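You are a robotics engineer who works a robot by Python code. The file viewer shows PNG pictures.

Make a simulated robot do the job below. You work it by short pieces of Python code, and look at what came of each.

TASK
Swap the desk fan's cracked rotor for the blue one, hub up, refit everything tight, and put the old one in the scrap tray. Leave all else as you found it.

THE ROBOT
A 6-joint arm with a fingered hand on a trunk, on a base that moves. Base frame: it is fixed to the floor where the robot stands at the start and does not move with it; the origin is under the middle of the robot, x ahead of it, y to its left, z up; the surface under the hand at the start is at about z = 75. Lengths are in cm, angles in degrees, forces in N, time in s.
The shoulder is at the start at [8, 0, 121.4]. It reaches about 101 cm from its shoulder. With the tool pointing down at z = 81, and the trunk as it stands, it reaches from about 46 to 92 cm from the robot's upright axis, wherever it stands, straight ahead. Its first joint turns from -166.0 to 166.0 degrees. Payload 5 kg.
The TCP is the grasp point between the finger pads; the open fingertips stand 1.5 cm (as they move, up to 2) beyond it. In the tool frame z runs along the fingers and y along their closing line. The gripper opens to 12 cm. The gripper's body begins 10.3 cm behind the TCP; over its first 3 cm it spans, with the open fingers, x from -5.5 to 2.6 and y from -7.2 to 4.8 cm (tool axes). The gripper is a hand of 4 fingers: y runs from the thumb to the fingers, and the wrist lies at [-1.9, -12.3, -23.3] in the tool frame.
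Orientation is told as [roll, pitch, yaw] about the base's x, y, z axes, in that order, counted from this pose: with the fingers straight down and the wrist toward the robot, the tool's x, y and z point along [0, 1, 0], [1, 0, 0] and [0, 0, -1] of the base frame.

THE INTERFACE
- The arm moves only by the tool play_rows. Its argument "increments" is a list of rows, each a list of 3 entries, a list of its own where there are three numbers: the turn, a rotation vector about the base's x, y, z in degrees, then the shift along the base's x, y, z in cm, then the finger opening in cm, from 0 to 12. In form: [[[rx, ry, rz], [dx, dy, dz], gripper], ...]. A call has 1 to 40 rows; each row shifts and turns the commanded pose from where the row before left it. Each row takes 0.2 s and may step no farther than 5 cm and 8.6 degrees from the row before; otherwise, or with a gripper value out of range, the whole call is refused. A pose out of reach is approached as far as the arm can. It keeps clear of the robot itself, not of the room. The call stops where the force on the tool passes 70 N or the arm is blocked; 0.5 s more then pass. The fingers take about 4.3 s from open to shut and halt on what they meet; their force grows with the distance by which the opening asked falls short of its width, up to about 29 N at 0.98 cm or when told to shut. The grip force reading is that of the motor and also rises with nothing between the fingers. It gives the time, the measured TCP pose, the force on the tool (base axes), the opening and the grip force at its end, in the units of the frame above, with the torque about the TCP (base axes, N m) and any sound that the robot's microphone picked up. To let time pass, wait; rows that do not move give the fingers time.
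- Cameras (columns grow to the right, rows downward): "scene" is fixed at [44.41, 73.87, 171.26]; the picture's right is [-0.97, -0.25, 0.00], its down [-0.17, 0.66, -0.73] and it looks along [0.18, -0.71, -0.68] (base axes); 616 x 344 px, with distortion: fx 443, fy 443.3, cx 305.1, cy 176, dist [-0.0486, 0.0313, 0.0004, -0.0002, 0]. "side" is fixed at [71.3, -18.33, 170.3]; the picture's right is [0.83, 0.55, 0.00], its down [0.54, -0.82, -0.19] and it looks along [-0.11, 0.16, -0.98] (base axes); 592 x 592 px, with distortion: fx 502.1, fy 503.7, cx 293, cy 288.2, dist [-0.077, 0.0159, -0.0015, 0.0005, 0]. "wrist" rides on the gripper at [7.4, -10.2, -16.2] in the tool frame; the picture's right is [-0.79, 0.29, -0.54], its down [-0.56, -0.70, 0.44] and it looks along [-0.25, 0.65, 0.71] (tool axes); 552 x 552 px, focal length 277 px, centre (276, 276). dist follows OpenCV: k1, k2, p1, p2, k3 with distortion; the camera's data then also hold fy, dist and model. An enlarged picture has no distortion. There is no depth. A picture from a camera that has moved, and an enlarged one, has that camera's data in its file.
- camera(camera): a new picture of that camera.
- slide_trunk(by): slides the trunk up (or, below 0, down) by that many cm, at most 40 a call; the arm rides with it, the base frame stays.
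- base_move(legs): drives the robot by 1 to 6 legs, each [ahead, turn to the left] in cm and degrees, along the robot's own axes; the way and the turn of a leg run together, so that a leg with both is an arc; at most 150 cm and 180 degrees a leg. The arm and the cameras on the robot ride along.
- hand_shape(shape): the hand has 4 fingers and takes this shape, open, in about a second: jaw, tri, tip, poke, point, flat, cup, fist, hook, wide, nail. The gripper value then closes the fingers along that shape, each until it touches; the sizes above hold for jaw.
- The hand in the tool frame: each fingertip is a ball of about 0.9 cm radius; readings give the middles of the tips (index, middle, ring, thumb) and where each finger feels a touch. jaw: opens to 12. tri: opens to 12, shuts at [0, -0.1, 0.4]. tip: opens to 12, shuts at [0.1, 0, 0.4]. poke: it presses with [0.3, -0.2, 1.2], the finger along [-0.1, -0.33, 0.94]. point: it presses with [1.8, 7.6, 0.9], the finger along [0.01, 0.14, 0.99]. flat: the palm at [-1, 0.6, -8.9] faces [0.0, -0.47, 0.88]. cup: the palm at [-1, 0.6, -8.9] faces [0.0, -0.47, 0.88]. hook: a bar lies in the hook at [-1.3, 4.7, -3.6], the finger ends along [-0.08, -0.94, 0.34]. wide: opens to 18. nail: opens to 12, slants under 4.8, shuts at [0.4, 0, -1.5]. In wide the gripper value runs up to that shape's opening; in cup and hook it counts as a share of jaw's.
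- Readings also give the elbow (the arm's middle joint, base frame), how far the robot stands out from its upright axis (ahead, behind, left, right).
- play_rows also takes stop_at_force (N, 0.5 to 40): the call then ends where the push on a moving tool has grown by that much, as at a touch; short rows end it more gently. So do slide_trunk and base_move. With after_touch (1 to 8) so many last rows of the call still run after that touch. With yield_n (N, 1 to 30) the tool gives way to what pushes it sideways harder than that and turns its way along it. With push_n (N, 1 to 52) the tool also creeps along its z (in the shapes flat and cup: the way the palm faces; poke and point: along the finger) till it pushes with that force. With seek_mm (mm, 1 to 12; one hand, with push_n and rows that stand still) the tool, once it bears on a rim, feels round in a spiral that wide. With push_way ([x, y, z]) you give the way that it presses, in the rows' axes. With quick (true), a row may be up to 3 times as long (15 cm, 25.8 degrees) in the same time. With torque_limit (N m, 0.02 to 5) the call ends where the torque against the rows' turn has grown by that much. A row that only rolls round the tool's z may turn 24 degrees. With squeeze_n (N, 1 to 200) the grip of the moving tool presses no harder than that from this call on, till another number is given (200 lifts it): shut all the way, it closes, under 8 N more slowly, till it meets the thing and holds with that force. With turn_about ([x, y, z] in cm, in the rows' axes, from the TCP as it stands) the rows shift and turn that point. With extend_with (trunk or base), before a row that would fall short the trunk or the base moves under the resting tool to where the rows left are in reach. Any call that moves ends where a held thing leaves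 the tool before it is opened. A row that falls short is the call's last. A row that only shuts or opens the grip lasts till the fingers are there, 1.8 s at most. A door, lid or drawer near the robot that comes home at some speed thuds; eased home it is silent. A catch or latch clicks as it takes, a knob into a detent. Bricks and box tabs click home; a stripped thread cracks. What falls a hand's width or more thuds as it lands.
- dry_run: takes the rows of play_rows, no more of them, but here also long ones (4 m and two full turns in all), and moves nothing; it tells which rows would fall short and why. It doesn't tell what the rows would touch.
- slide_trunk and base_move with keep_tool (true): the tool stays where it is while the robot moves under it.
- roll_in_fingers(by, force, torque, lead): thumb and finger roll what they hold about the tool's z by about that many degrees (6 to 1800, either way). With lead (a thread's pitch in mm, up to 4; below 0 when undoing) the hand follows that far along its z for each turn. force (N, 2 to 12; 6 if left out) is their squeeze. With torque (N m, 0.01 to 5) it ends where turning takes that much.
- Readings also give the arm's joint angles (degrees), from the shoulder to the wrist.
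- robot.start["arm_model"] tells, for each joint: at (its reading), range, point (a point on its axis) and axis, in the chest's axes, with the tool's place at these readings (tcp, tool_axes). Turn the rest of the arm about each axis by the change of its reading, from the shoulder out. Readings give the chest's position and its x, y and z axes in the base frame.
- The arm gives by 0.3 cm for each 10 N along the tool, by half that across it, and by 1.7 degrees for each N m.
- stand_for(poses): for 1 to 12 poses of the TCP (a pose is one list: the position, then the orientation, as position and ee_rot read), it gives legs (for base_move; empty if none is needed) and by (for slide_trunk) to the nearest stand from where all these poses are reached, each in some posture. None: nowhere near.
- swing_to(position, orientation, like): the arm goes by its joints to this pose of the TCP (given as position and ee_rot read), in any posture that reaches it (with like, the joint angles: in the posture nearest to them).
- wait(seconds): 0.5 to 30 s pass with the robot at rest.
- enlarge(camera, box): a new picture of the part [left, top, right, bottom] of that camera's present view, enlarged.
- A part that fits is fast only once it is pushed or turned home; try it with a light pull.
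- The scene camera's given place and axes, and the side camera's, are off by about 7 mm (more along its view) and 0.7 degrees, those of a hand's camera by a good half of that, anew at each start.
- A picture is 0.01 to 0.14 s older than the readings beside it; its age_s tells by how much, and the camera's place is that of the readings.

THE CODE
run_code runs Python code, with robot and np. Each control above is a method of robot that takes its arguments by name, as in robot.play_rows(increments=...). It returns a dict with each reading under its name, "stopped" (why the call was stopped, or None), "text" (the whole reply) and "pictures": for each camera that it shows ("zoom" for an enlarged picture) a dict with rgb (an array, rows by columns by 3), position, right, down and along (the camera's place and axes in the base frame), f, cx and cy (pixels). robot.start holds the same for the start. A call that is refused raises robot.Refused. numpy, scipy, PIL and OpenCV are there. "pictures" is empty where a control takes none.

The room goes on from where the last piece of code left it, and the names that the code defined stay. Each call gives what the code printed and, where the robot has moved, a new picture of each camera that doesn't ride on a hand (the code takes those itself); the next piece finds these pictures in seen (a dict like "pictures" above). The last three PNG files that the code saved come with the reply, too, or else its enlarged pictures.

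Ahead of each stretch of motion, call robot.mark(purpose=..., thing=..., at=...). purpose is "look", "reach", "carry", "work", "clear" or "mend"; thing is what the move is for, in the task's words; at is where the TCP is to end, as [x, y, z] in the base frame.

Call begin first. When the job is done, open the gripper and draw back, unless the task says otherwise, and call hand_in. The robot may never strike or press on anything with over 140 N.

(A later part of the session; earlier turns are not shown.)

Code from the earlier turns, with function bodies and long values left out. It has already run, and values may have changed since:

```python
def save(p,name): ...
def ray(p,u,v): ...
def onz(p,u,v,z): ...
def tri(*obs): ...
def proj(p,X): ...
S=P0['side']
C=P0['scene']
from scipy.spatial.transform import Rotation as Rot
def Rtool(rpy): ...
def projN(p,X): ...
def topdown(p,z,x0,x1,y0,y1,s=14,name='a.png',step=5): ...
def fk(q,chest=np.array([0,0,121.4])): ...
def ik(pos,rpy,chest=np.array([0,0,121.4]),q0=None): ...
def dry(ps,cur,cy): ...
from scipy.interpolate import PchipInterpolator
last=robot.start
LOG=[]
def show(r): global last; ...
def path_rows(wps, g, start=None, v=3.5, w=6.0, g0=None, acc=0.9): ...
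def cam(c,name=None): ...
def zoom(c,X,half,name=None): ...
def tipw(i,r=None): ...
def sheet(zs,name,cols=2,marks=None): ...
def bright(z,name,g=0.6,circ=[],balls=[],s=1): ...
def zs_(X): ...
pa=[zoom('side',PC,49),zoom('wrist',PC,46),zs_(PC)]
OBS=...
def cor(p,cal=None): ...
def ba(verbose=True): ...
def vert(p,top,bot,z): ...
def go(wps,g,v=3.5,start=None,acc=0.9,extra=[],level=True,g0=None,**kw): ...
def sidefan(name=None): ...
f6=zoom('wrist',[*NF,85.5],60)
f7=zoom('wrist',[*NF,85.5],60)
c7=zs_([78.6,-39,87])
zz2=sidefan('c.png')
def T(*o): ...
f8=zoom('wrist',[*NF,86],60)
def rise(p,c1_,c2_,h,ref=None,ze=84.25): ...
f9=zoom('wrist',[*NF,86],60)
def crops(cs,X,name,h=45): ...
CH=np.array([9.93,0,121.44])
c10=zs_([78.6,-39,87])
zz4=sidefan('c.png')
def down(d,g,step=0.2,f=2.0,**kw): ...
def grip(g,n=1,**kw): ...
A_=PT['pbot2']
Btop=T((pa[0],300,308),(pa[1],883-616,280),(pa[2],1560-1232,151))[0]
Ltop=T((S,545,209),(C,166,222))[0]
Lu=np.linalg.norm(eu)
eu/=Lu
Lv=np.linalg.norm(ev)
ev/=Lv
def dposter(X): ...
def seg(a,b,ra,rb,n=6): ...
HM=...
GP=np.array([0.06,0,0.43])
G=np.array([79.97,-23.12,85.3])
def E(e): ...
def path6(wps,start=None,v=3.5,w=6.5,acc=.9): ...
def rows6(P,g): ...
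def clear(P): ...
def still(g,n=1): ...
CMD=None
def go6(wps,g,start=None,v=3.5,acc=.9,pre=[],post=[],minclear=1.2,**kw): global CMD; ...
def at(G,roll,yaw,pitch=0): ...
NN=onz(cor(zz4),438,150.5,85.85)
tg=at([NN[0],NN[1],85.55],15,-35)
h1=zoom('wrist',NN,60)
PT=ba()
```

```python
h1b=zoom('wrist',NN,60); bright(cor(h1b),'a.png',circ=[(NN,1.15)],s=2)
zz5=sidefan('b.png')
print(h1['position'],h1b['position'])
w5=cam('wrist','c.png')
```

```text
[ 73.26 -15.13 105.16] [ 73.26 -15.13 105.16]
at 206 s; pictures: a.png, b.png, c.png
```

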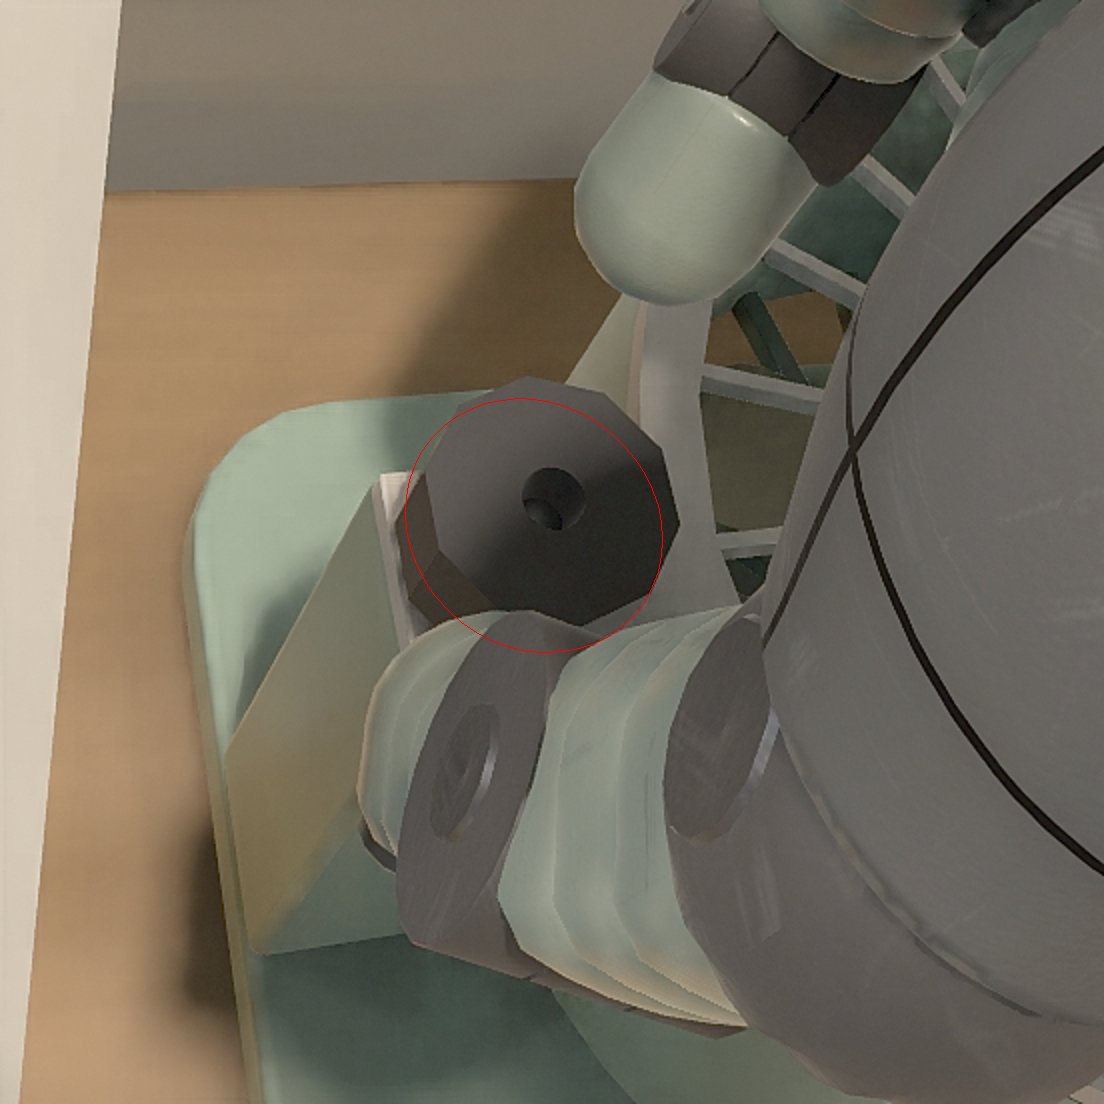

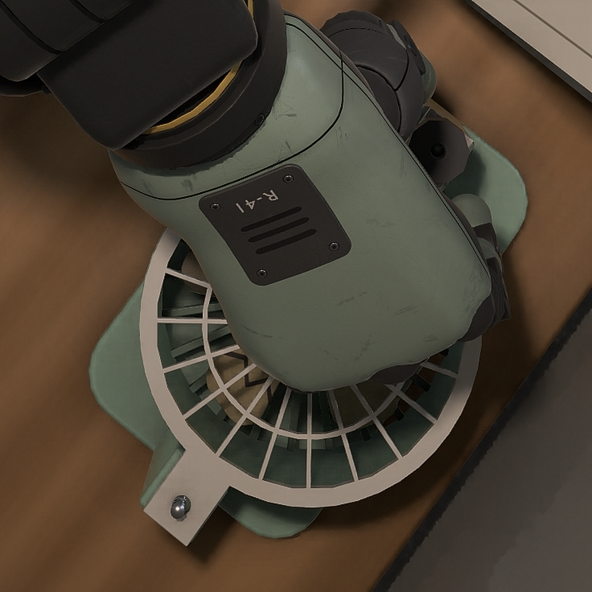

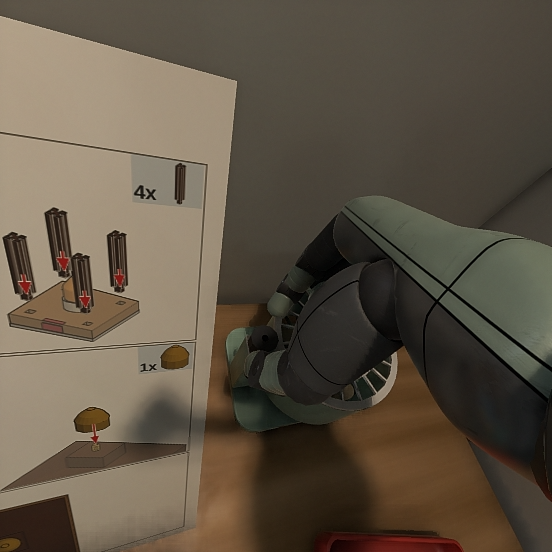

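```python
GN=np.array([80.07,-23.26,85.5])
go6([at(GN,15,-35)],3.0,start=CMD,v=1.2,acc=.5)
def handzoom(name=None,circ=[]):
    z=robot.enlarge(camera='wrist',box=[225,287,325,387])['pictures']['zoom'];z['cam']='wrist';z['tcp']=np.array(last['position']);z['rpy']=np.array(last['ee_rot'])
    if name: bright(cor(z),name,circ=circ)
    return z
h2=handzoom('a.png',[([GN[0],GN[1],85.8],1.15)])
def arc(G,roll,y0,y1,dz=0,step=8.2):
    n=int(np.ceil(abs(y1-y0)/step))
    return np.array([at(np.array(G)+[0,0,dz*t],roll,y0+(y1-y0)*t) for t in np.linspace(0,1,n+1)])
robot.mark(purpose='work',thing="fan guard's near thumb nut",at=(GN+[0,0,.7]).tolist())
P=arc(GN,15,-35,45,0.02);print(clear(P))
r=show(robot.play_rows(increments=still(0),squeeze_n=8))
r=show(robot.play_rows(increments=rows6(P,0),squeeze_n=8));CMD=P[-1];GN[2]+=.02
h3=handzoom('b.png',[([GN[0],GN[1],85.8],1.15)])
zz6=sidefan('c.png')
```

```text
t: 207.0 | position: [79.96, -23.41, 85.86] | ee_rot: [15.1, -0.2, -34.8] | ft_force: [0.6, 0.3, 0.6] | wrist_torque: [-0.01, -0.01, -0.01] | width: 3.18 | grasp_force: 0.1 | shape: tip | fingertips: [[0.1, 2.42, 0.5], [-1.18, -0.4, -5.64], [-3.29, -0.84, -6.57], [0.0, -2.5, 0.38]] | joints allow a turn about the tool's z of: [60.0, -120.0] | chest position: [9.93, -0.02, 121.44]
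1.8925823933076236
t: 208.5 | position: [79.95, -23.42, 85.88] | ee_rot: [15.1, -0.2, -34.8] | ft_force: [0.5, -0.6, 0.4] | mean force: [0.45, -0.27, 0.07] | wrist_torque: [-0.03, -0.03, 0.0] | width: 1.73 | grasp_force: 7.8 | shape: tip | fingertips: [[0.34, 1.7, 0.48], [-1.13, -0.44, -6.18], [-3.25, -0.77, -7.14], [-0.02, -1.74, 0.27]] | touch: [[0.05, 1.18, 0.49], -, -, [0.06, -0.99, 0.33]] | joints allow a turn about the tool's z of: [60.0, -120.0] | chest position: [9.92, -0.02, 121.44]
t: 210.9 | position: [80.37, -23.45, 85.95] | ee_rot: [15.6, -0.1, 45.0] | ft_force: [-0.2, -1.1, 1.9] | wrist_torque: [-0.03, 0.0, -0.04] | width: 1.68 | grasp_force: 8.5 | shape: tip | fingertips: [[0.34, 1.7, 0.48], [-1.1, -0.27, -6.84], [-3.32, -0.48, -7.83], [0.3, -1.83, 0.42]] | touch: [[0.16, 0.94, 0.52], -, -, [-0.02, -1.41, 0.72]] | joints allow a turn about the tool's z of: [130.0, -10.0] | chest position: [9.95, -0.05, 121.44]
at 211 s; pictures: scene, side, a.png, b.png, c.png
```

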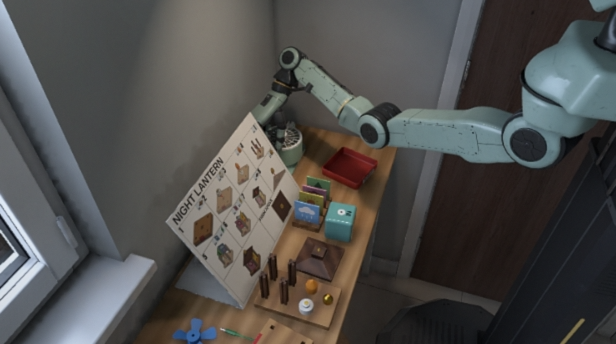

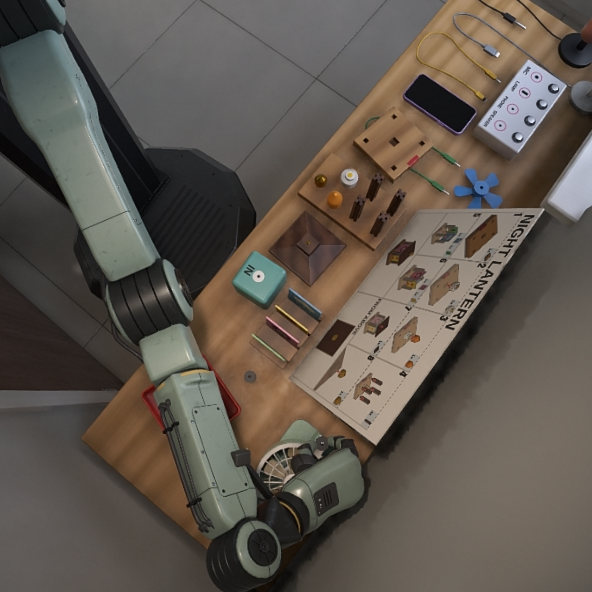

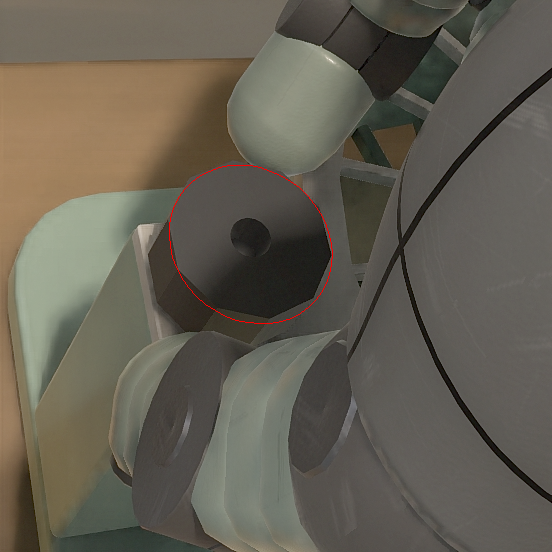

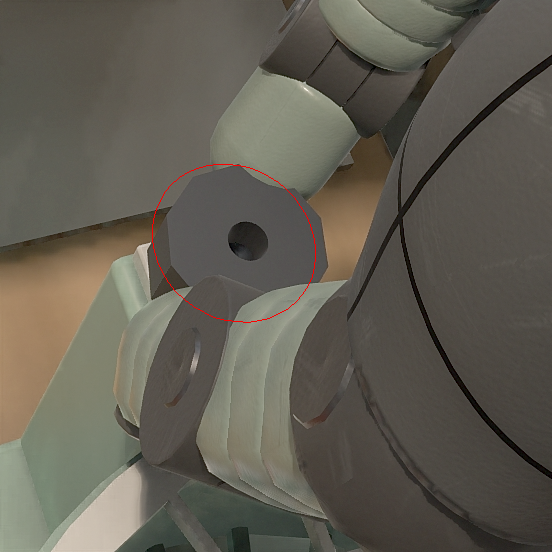

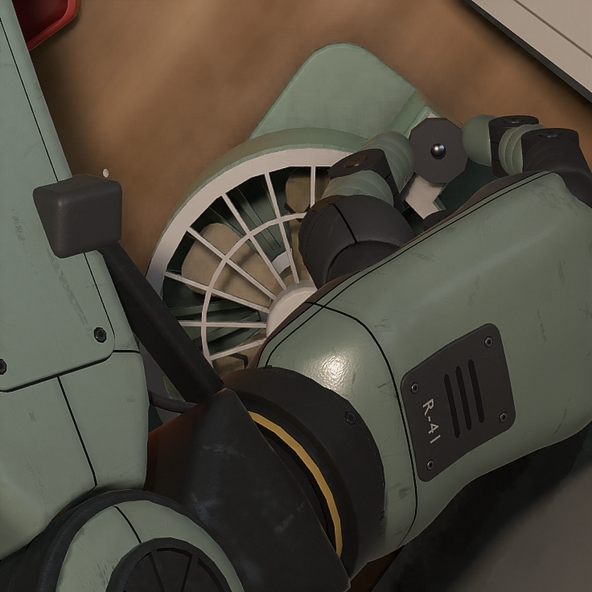

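```python
def stroke(G,roll,y0,y1,dz,gopen=2.9,sq=8,verbose=False,**kw):
    # open, swing back to y0, shut, turn to y1
    global CMD,last
    Pb=arc(G,roll,CMD[5],y0);Pb[0]=CMD
    Pf=arc(G,roll,y0,y1,dz)
    assert min(clear(Pb),clear(Pf))>1.4
    r=robot.play_rows(increments=still(gopen)+rows6(Pb,gopen)+still(0)+rows6(Pf,0),squeeze_n=sq,**kw)
    CMD=Pf[-1].copy();last=r;LOG.append(r)
    print(r['t'],r['position'],r['ee_rot'],r['ft_force'],r['wrist_torque'],r['width'],r['grasp_force'],r.get('touch'),r['stopped'],r.get('sound',''))
    return r
GN[2]=85.6;HZ=[h3]
for i in range(4):
    r=stroke(GN,15,-35,45,0.022);GN[2]+=0.022;HZ.append(handzoom())
    if r['stopped'] or r['width']<1.3: break
bright(HZ[0],'a.png');bright(HZ[-1],'b.png');zz7=sidefan('c.png')
```

```text
217.6 [80.16, -23.32, 86.11] [15.5, -0.2, 45.0] [-0.8, 3.1, -0.2] [-0.01, -0.03, 0.01] 1.68 7.8 [[0.19, 1.05, 0.42], None, None, [-0.04, -1.07, 0.23]] None 
224.3 [80.12, -23.49, 85.93] [15.4, -0.1, 44.9] [-2.0, 0.7, 0.1] [0.01, 0.01, -0.03] 1.86 7.9 [[-0.06, 1.21, 0.33], None, None, [-0.03, -1.1, 0.25]] None 
231.1 [80.15, -23.45, 85.95] [15.2, -0.3, 45.0] [-1.7, -0.7, 0.5] [0.0, 0.01, -0.04] 1.94 7.9 [[0.08, 0.96, 0.35], None, None, [0.31, -1.07, 0.42]] None 
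237.9 [80.18, -23.26, 85.9] [15.6, -0.2, 45.2] [-0.8, -0.8, 1.4] [-0.02, 0.0, 0.01] 1.87 8.3 [[0.24, 1.03, 0.49], None, None, [0.04, -1.07, 0.32]] None
at 238 s; pictures: scene, side, a.png, b.png, c.png
```

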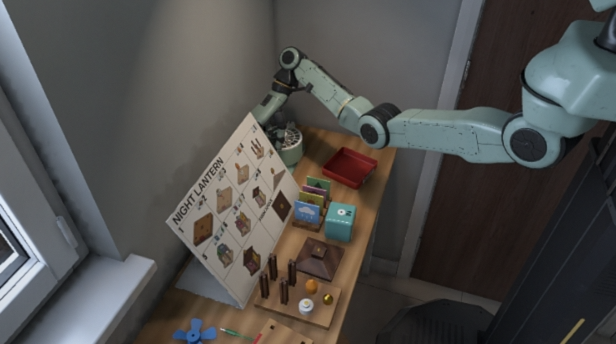

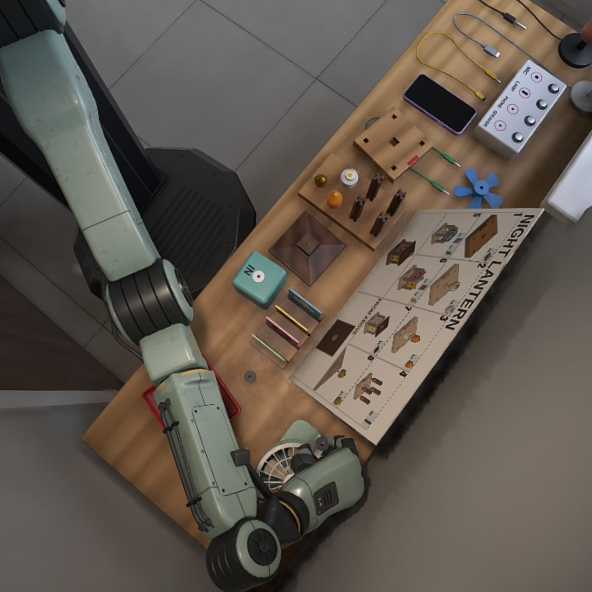

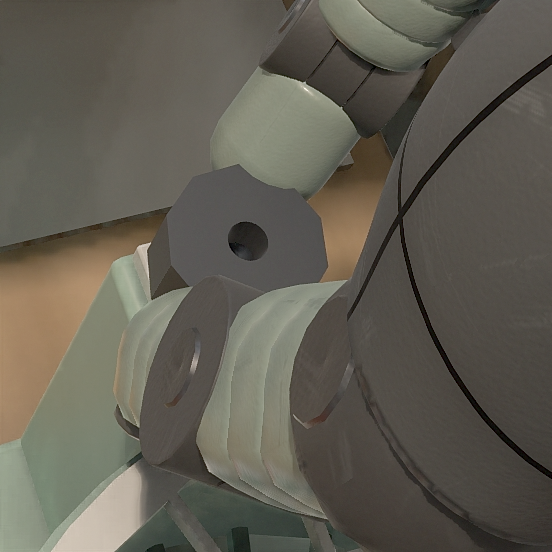

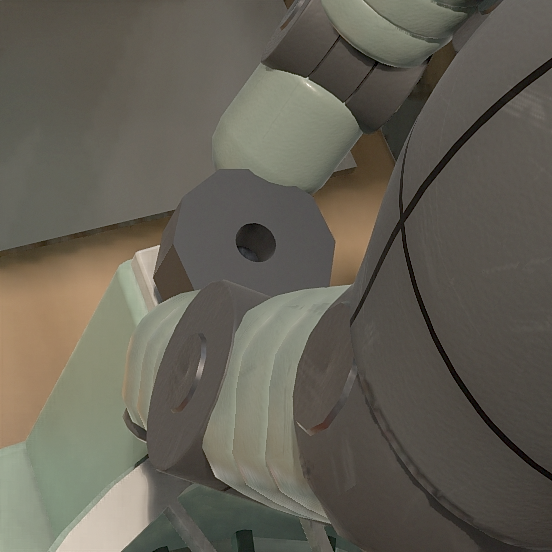

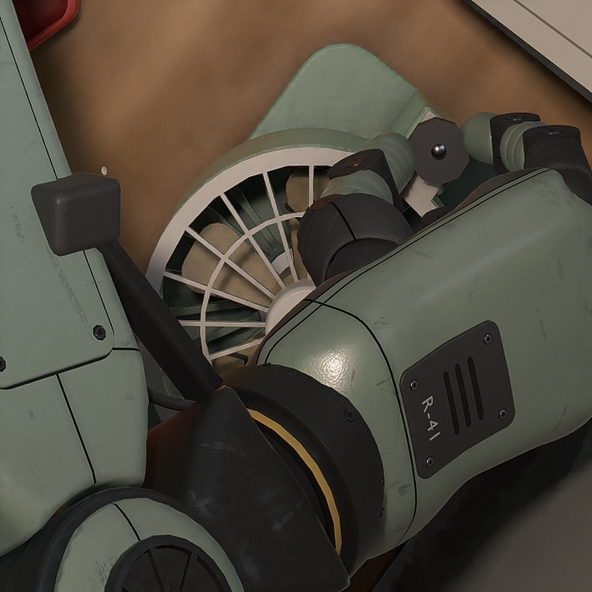

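```python
for i in range(9):
    r=stroke(GN,15,-35,45,0.02);GN[2]+=0.012;HZ.append(handzoom())
    if r['stopped'] or r['width']<1.3: break
else:
    r=show(robot.play_rows(increments=[[[0,0,0],[0,0,.1],0]]*5,stop_at_force=2.5))
bright(HZ[-1],'a.png');h4=handzoom('b.png');zz7=sidefan('c.png')
```

```text
244.7 [80.2, -23.22, 85.92] [15.6, -0.3, 45.2] [-1.1, 0.6, 1.0] [-0.01, 0.01, 0.0] 2.07 8.2 [[0.27, 1.16, 0.38], None, None, [-0.17, -1.23, 0.35]] None 
251.5 [80.16, -23.33, 85.97] [15.5, 0.0, 45.2] [-0.8, -2.2, -0.6] [-0.02, 0.02, -0.02] 2.2 8.4 [[0.0, 1.03, 0.39], None, None, [0.32, -1.18, 0.23]] None 
258.6 [80.28, -23.29, 86.02] [15.5, -0.3, 45.0] [0.7, -0.3, -0.1] [0.02, 0.0, -0.01] 1.8 8.0 [[0.09, 1.0, 0.49], None, None, [-0.04, -1.1, 0.34]] None 
265.2 [80.27, -23.32, 85.98] [15.4, -0.2, 45.2] [-0.4, -1.9, -0.1] [0.03, 0.03, -0.02] 1.78 8.0 [[0.23, 1.09, 0.56], None, None, [-0.16, -1.21, 0.35]] None 
271.8 [80.28, -23.33, 85.99] [15.3, -0.3, 45.2] [-1.8, 0.6, 0.1] [-0.01, 0.02, -0.07] 1.89 8.1 [[0.03, 1.15, 0.38], None, None, [-0.26, -1.27, 0.53]] None 
278.4 [80.25, -23.41, 85.92] [15.2, -0.3, 45.1] [-1.0, -2.6, 1.6] [-0.02, 0.03, -0.05] 1.78 8.0 [[0.07, 1.06, 0.37], None, None, [0.06, -1.28, 0.68]] None 
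285.2 [80.21, -23.3, 85.89] [15.3, -0.2, 45.4] [0.1, -1.3, 0.3] [0.01, -0.02, -0.06] 1.87 8.6 [[0.24, 1.0, 0.5], None, None, [-0.13, -1.3, 0.45]] None 
292.1 [80.36, -23.39, 86.02] [15.3, -0.2, 45.0] [-0.3, -1.3, 0.4] [-0.02, 0.02, 0.01] 1.8 7.0 [[0.2, 1.09, 0.44], None, None, [-0.13, -1.09, 0.26]] None 
298.8 [80.19, -23.36, 86.03] [15.3, -0.2, 45.3] [0.7, -1.0, -0.4] [-0.01, 0.0, 0.04] 1.71 7.4 [[0.03, 1.13, 0.44], None, None, [0.02, -1.14, 0.31]] None 
t: 300.0 | position: [80.31, -23.29, 86.27] | ee_rot: [15.4, -0.2, 45.0] | ft_force: [1.2, 0.2, -0.4] | wrist_torque: [-0.01, 0.01, 0.02] | width: 1.71 | grasp_force: 8.0 | shape: tip | fingertips: [[0.19, 1.68, 0.55], [-1.13, -0.31, -6.9], [-3.3, -0.46, -7.79], [0.12, -1.96, 0.38]] | touch: [[0.02, 1.11, 0.42], -, -, [-0.01, -1.16, 0.28]] | joints allow a turn about the tool's z of: [130.0, -10.0] | chest position: [9.93, -0.02, 121.44]
at 300 s; pictures: scene, side, a.png, b.png, c.png
```

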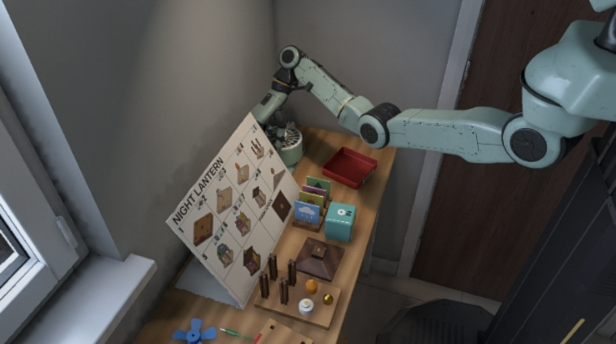

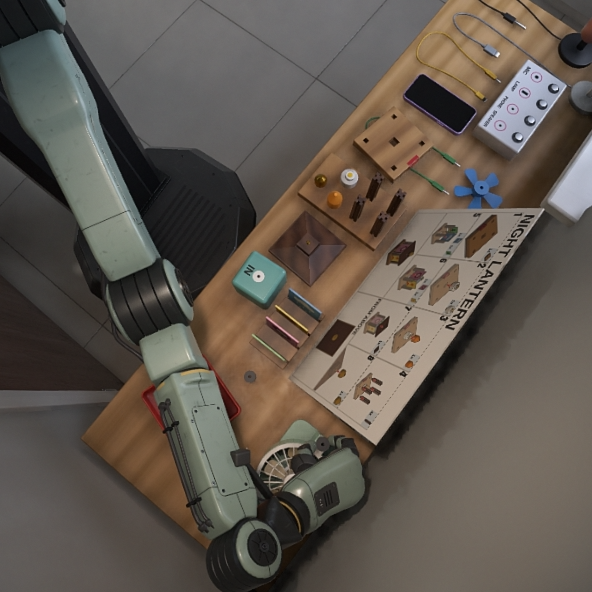

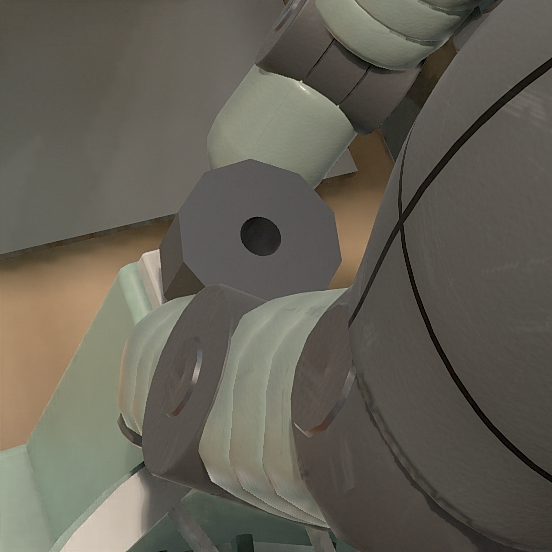

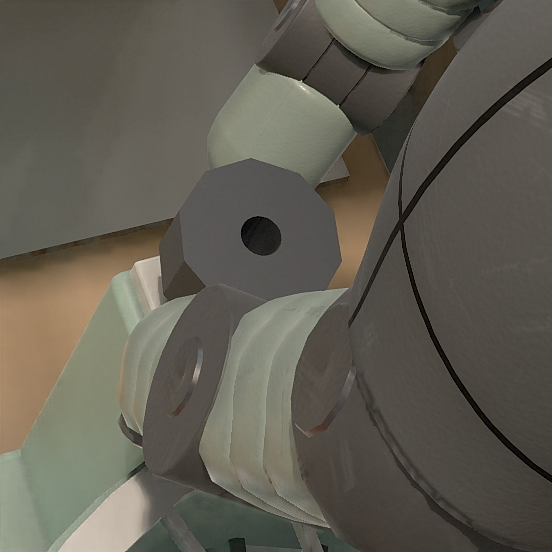

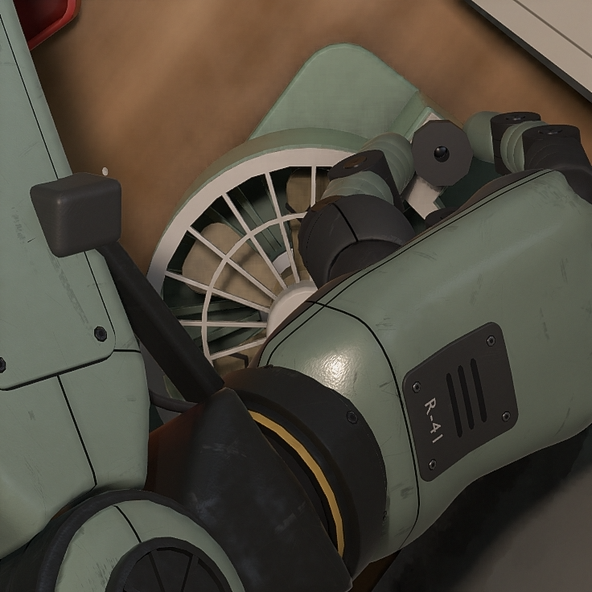

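```python
PA_=np.array([69.2,-22.7])
robot.mark(purpose='carry',thing="fan guard's near thumb nut",at=[*PA_,76.4])
p=np.array(last['position'])
go6([[p[0],p[1],88.0,15,0,45],[78,-23.5,88.8,15,0,32],[71,-23.3,87,15,0,0],[69.3,-22.8,82,15,0,-13],[*PA_,77.3,15,0,-15]],0,v=3,acc=.6)
h5=handzoom('a.png')
r=down(1.2,0,step=.2,f=2)
h6=handzoom('b.png');zz8=sidefan('c.png')
```

```text
t: 303.6 | position: [69.16, -22.62, 77.53] | ee_rot: [14.8, -0.1, -15.0] | ft_force: [-0.7, -0.5, 0.2] | wrist_torque: [0.02, 0.0, -0.01] | width: 1.88 | grasp_force: 8.1 | shape: tip | fingertips: [[0.22, 1.67, 0.51], [-1.14, -0.29, -7.0], [-3.3, -0.46, -7.79], [0.17, -1.99, 0.25]] | touch: [[-0.01, 1.18, 0.51], -, -, [0.12, -1.07, 0.36]] | joints allow a turn about the tool's z of: [80.0, -80.0] | chest position: [9.92, -0.02, 121.44]
t: 305.4 | position: [69.19, -22.65, 76.62] | ee_rot: [14.6, -0.1, -15.0] | ft_force: [0.3, -0.6, 0.4] | wrist_torque: [0.01, -0.01, -0.03] | width: 1.84 | grasp_force: 8.6 | shape: tip | fingertips: [[0.22, 1.67, 0.51], [-1.14, -0.29, -7.0], [-3.3, -0.46, -7.79], [0.04, -1.9, 0.49]] | touch: [[0.03, 1.17, 0.43], -, -, [0.02, -1.24, 0.37]] | joints allow a turn about the tool's z of: [80.0, -80.0] | chest position: [9.91, -0.01, 121.44] | stopped in row 6: the force on the tool changed by as much as was asked; the commanded pose now lies on the row's line, as far along as the tool got
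at 305 s; pictures: scene, side, a.png, b.png, c.png
```

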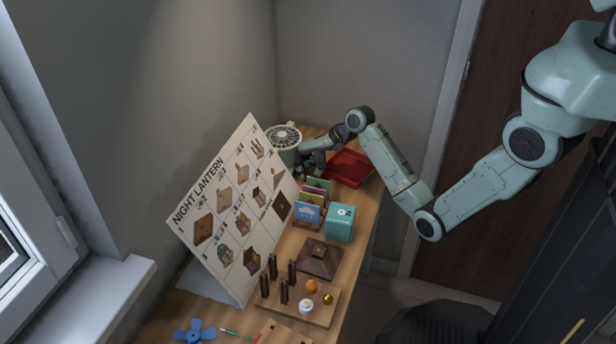

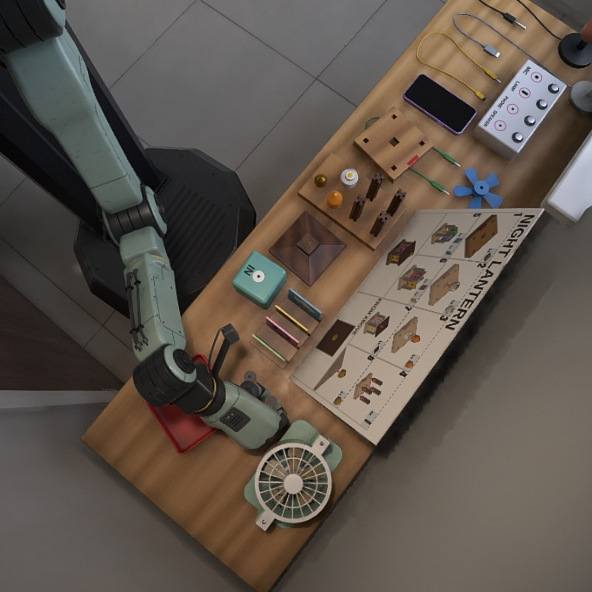

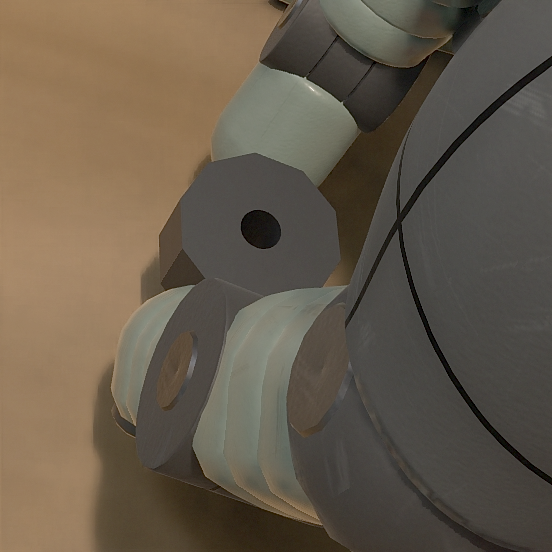

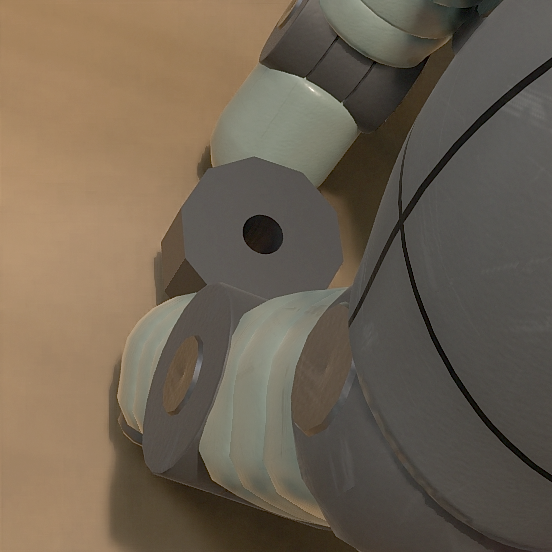

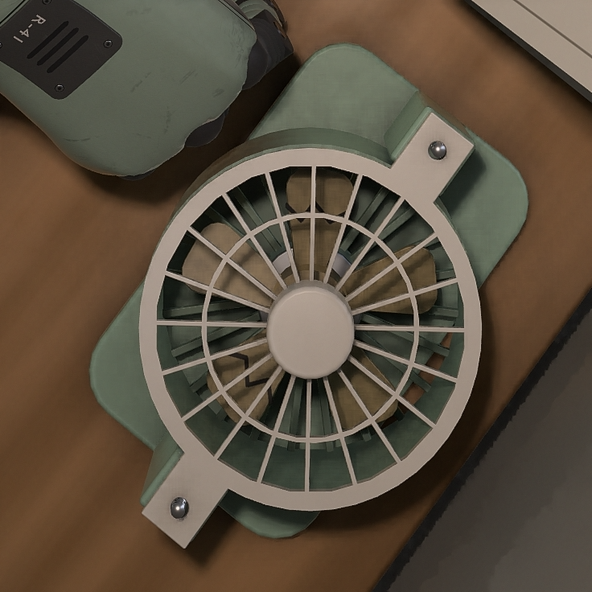

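```python
KN=onz(cor(zz8),310,331.5,85.47);print(KN,onz(cor(zz8),437.5,150,85.3),onz(cor(zz8),179,509,85.3))
robot.mark(purpose='clear',thing="fan guard's near thumb nut",at=last['position'])
grip(3.2)
h7=handzoom()
robot.mark(purpose='reach',thing="fan guard",at=[KN[0],KN[1],85.7])
P=path6([[69.2,-22.8,80,13,0,-15],[71,-24.5,87,6,0,-8],[77,-29.5,89,1,0,2],[KN[0],KN[1],87.6,0,0,5]]);print(clear(P))
gs=np.where(P[1:,2]>79,4.8,3.2)
r=show(robot.play_rows(increments=rows6(P,gs)))
k3=handzoom('a.png',[(KN,1.62)]);w6=cam('wrist','b.png')
c11=zs_(KN);bright(cor(c11),'c.png',s=2,balls=[(tipw(0),.9),(tipw(3),.9)],circ=[(KN,1.62)])
```

```text
[ 79.61 -31.1   85.47] [ 80.03 -23.19  85.3 ] [ 79.05 -38.78  85.3 ]
t: 306.9 | position: [69.2, -22.65, 76.62] | ee_rot: [14.6, -0.1, -15.0] | ft_force: [0.3, -0.3, 0.2] | mean force: [0.0, 0.0, 0.69] | wrist_torque: [0.0, 0.03, 0.0] | width: 3.49 | grasp_force: 0.2 | shape: tip | fingertips: [[0.1, 2.5, 0.54], [-1.12, -0.47, -5.85], [-3.29, -0.79, -6.61], [0.07, -2.75, 0.3]] | touch: [-, -, -, [-0.66, -3.11, 1.38]] | joints allow a turn about the tool's z of: [80.0, -80.0] | chest position: [9.92, -0.01, 121.44]
4.224142294183352
t: 309.3 | position: [79.54, -31.18, 87.65] | ee_rot: [0.5, 0.2, 5.3] | ft_force: [-0.7, -1.1, -1.4] | wrist_torque: [-0.02, -0.01, 0.0] | width: 4.69 | grasp_force: 0.0 | shape: tip | fingertips: [[-0.01, 3.34, 0.44], [-1.11, -0.43, -5.61], [-3.29, -0.79, -6.61], [-0.03, -3.37, 0.39]] | joints allow a turn about the tool's z of: [120.0, -60.0] | chest position: [9.93, -0.01, 121.44]
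at 309 s; pictures: scene, side, a.png, b.png, c.png
```

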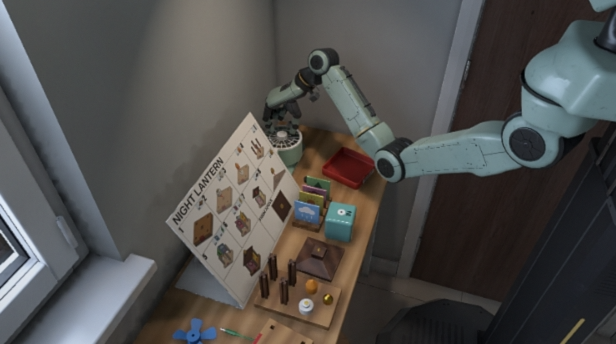

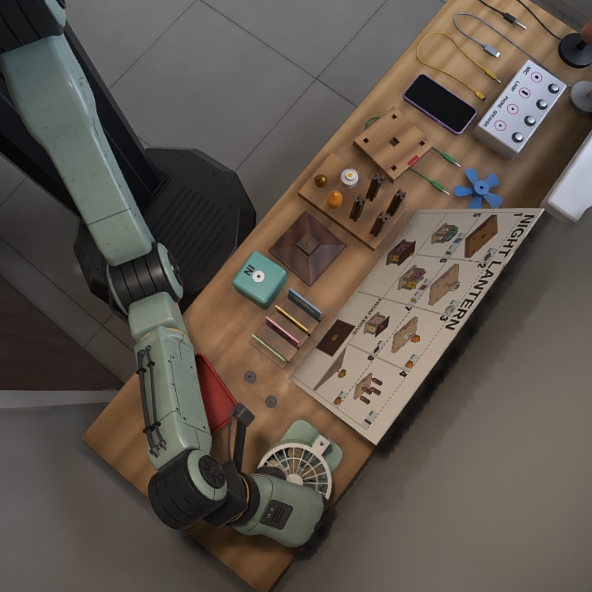

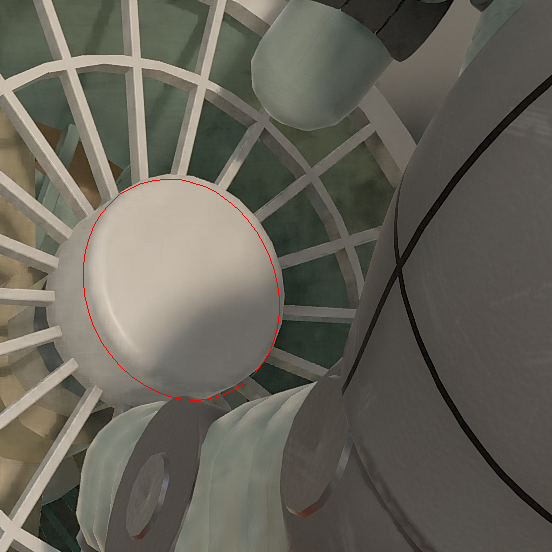

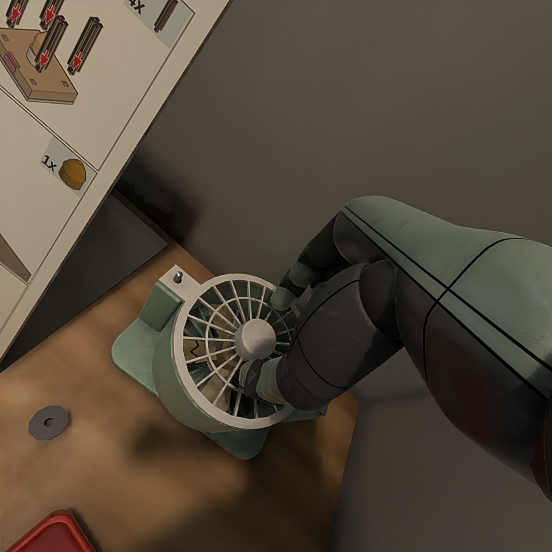

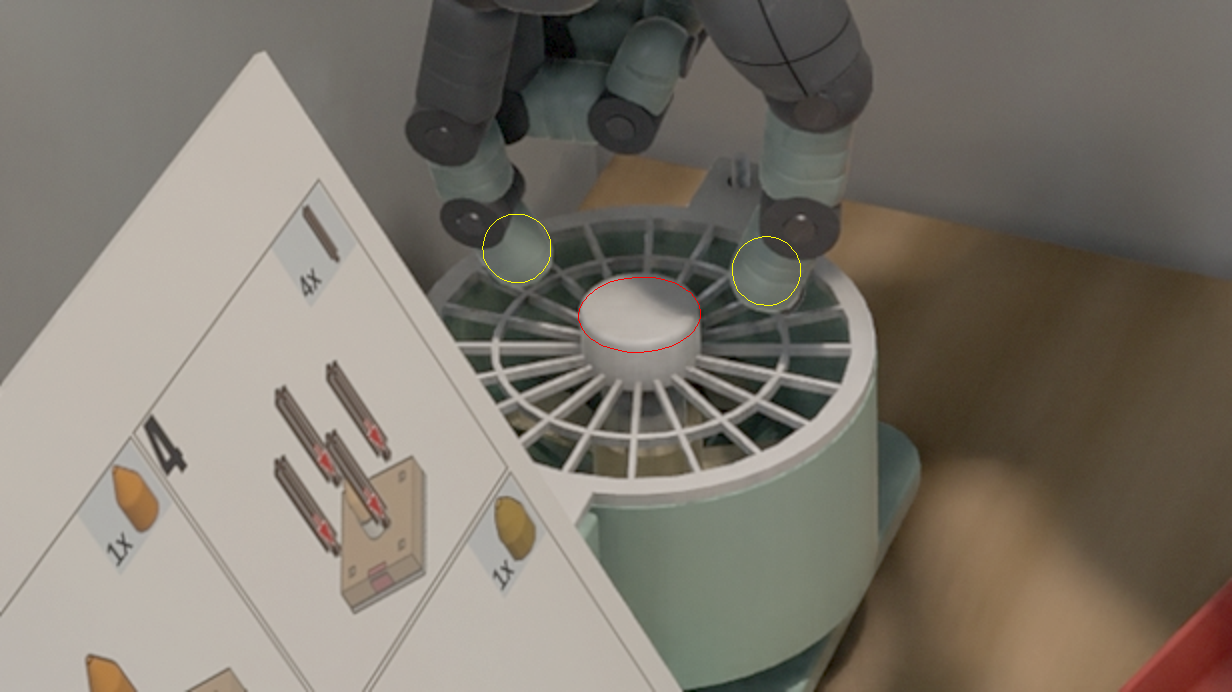

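```python
def line(tg,g,step=0.4,**kw):
    s=np.r_[last['position'],last['ee_rot']];tg=np.array(tg,float)
    if len(tg)==3: tg=np.r_[tg,s[3:]]
    n=max(1,int(np.ceil(max(np.linalg.norm(tg[:3]-s[:3])/step,np.linalg.norm(tg[3:]-s[3:])/6))))
    post=kw.pop('post',[])
    return show(robot.play_rows(increments=rows6(np.linspace(s,tg,n+1),g)+post,**kw))
line([79.6,-31.15,85.68,0,0,5],4.2,step=.35,stop_at_force=2.5)
grip(0,squeeze_n=10)
k4=handzoom('a.png',[(KN,1.62)])
GUARD0=np.r_[last['position'],last['ee_rot']]
wg0=cam('wrist');eg0=zoom('wrist',[80,-23.2,84.3],46);zg0=sidefan()
c12=zs_(KN);bright(cor(c12),'b.png',s=2)
```

```text
t: 311.2 | position: [79.56, -31.25, 85.95] | ee_rot: [-0.1, -0.1, 4.7] | ft_force: [-0.1, 0.6, 1.0] | wrist_torque: [0.01, -0.07, -0.01] | width: 4.17 | grasp_force: 0.1 | shape: tip | fingertips: [[0.01, 3.05, 0.61], [-1.11, -0.43, -5.61], [-3.29, -0.79, -6.61], [-0.02, -3.06, 0.43]] | touch: [[0.41, 3.26, 1.57], -, -, -] | joints allow a turn about the tool's z of: [130.0, -60.0] | chest position: [9.9, -0.01, 121.44] | stopped in row 6: the force on the tool changed by as much as was asked; the commanded pose now lies on the row's line, as far along as the tool got
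t: 312.8 | position: [79.56, -31.25, 85.94] | ee_rot: [-0.1, -0.1, 4.7] | ft_force: [0.3, 0.3, 1.5] | mean force: [0.16, -0.16, 1.21] | wrist_torque: [0.02, -0.06, 0.02] | width: 2.61 | grasp_force: 9.6 | shape: tip | fingertips: [[0.14, 2.04, 0.51], [-1.09, -0.38, -6.23], [-3.38, -0.74, -7.04], [-0.02, -2.38, 0.33]] | touch: [[0.2, 1.52, 0.75], -, -, [-0.02, -1.59, 0.41]] | joints allow a turn about the tool's z of: [130.0, -60.0] | chest position: [9.91, -0.01, 121.44]
at 313 s; pictures: scene, side, a.png, b.png
```

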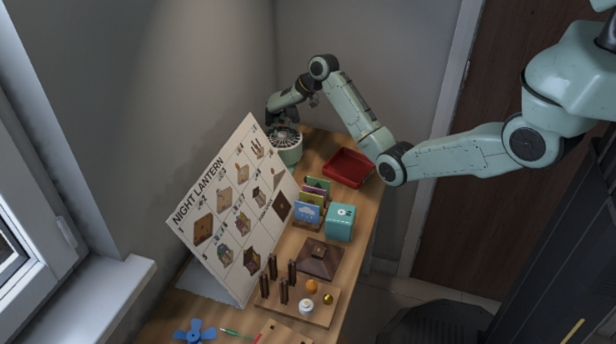

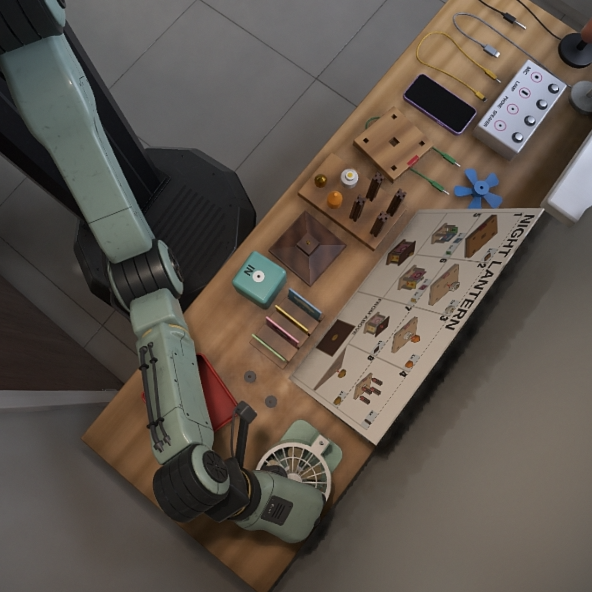

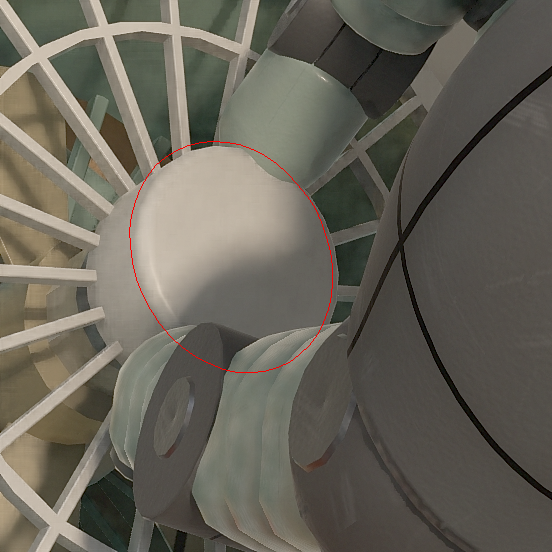

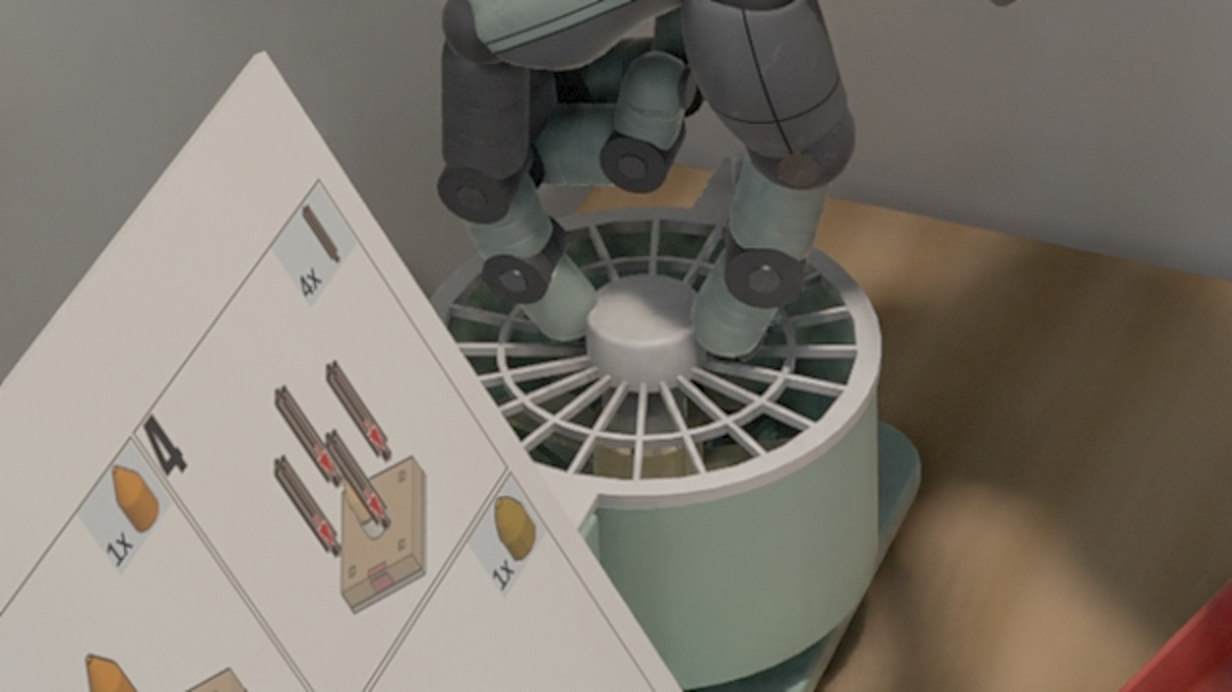

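```python
PG=np.array([67.6,-43.2])
robot.mark(purpose='carry',thing="fan guard",at=[*PG,77])
r=show(robot.play_rows(increments=[[[0,0,0],[0,0,.4],0]]*6,stop_at_force=5))
k5=handzoom('a.png');w7=cam('wrist','c.png')
c13=zs_(KN);bright(cor(c13),'b.png',s=2)
```

```text
t: 314.3 | position: [79.6, -31.27, 88.33] | ee_rot: [-0.1, -0.1, 4.7] | ft_force: [0.7, -0.5, 0.2] | wrist_torque: [0.01, -0.03, -0.01] | width: 2.53 | grasp_force: 10.4 | shape: tip | fingertips: [[0.14, 2.13, 0.52], [-1.18, -0.35, -6.94], [-3.27, -0.6, -7.74], [-0.01, -2.34, 0.33]] | touch: [[0.11, 1.45, 0.51], -, -, [-0.01, -1.63, 0.36]] | joints allow a turn about the tool's z of: [120.0, -70.0] | chest position: [9.92, -0.02, 121.44]
at 314 s; pictures: scene, side, a.png, c.png, b.png
```

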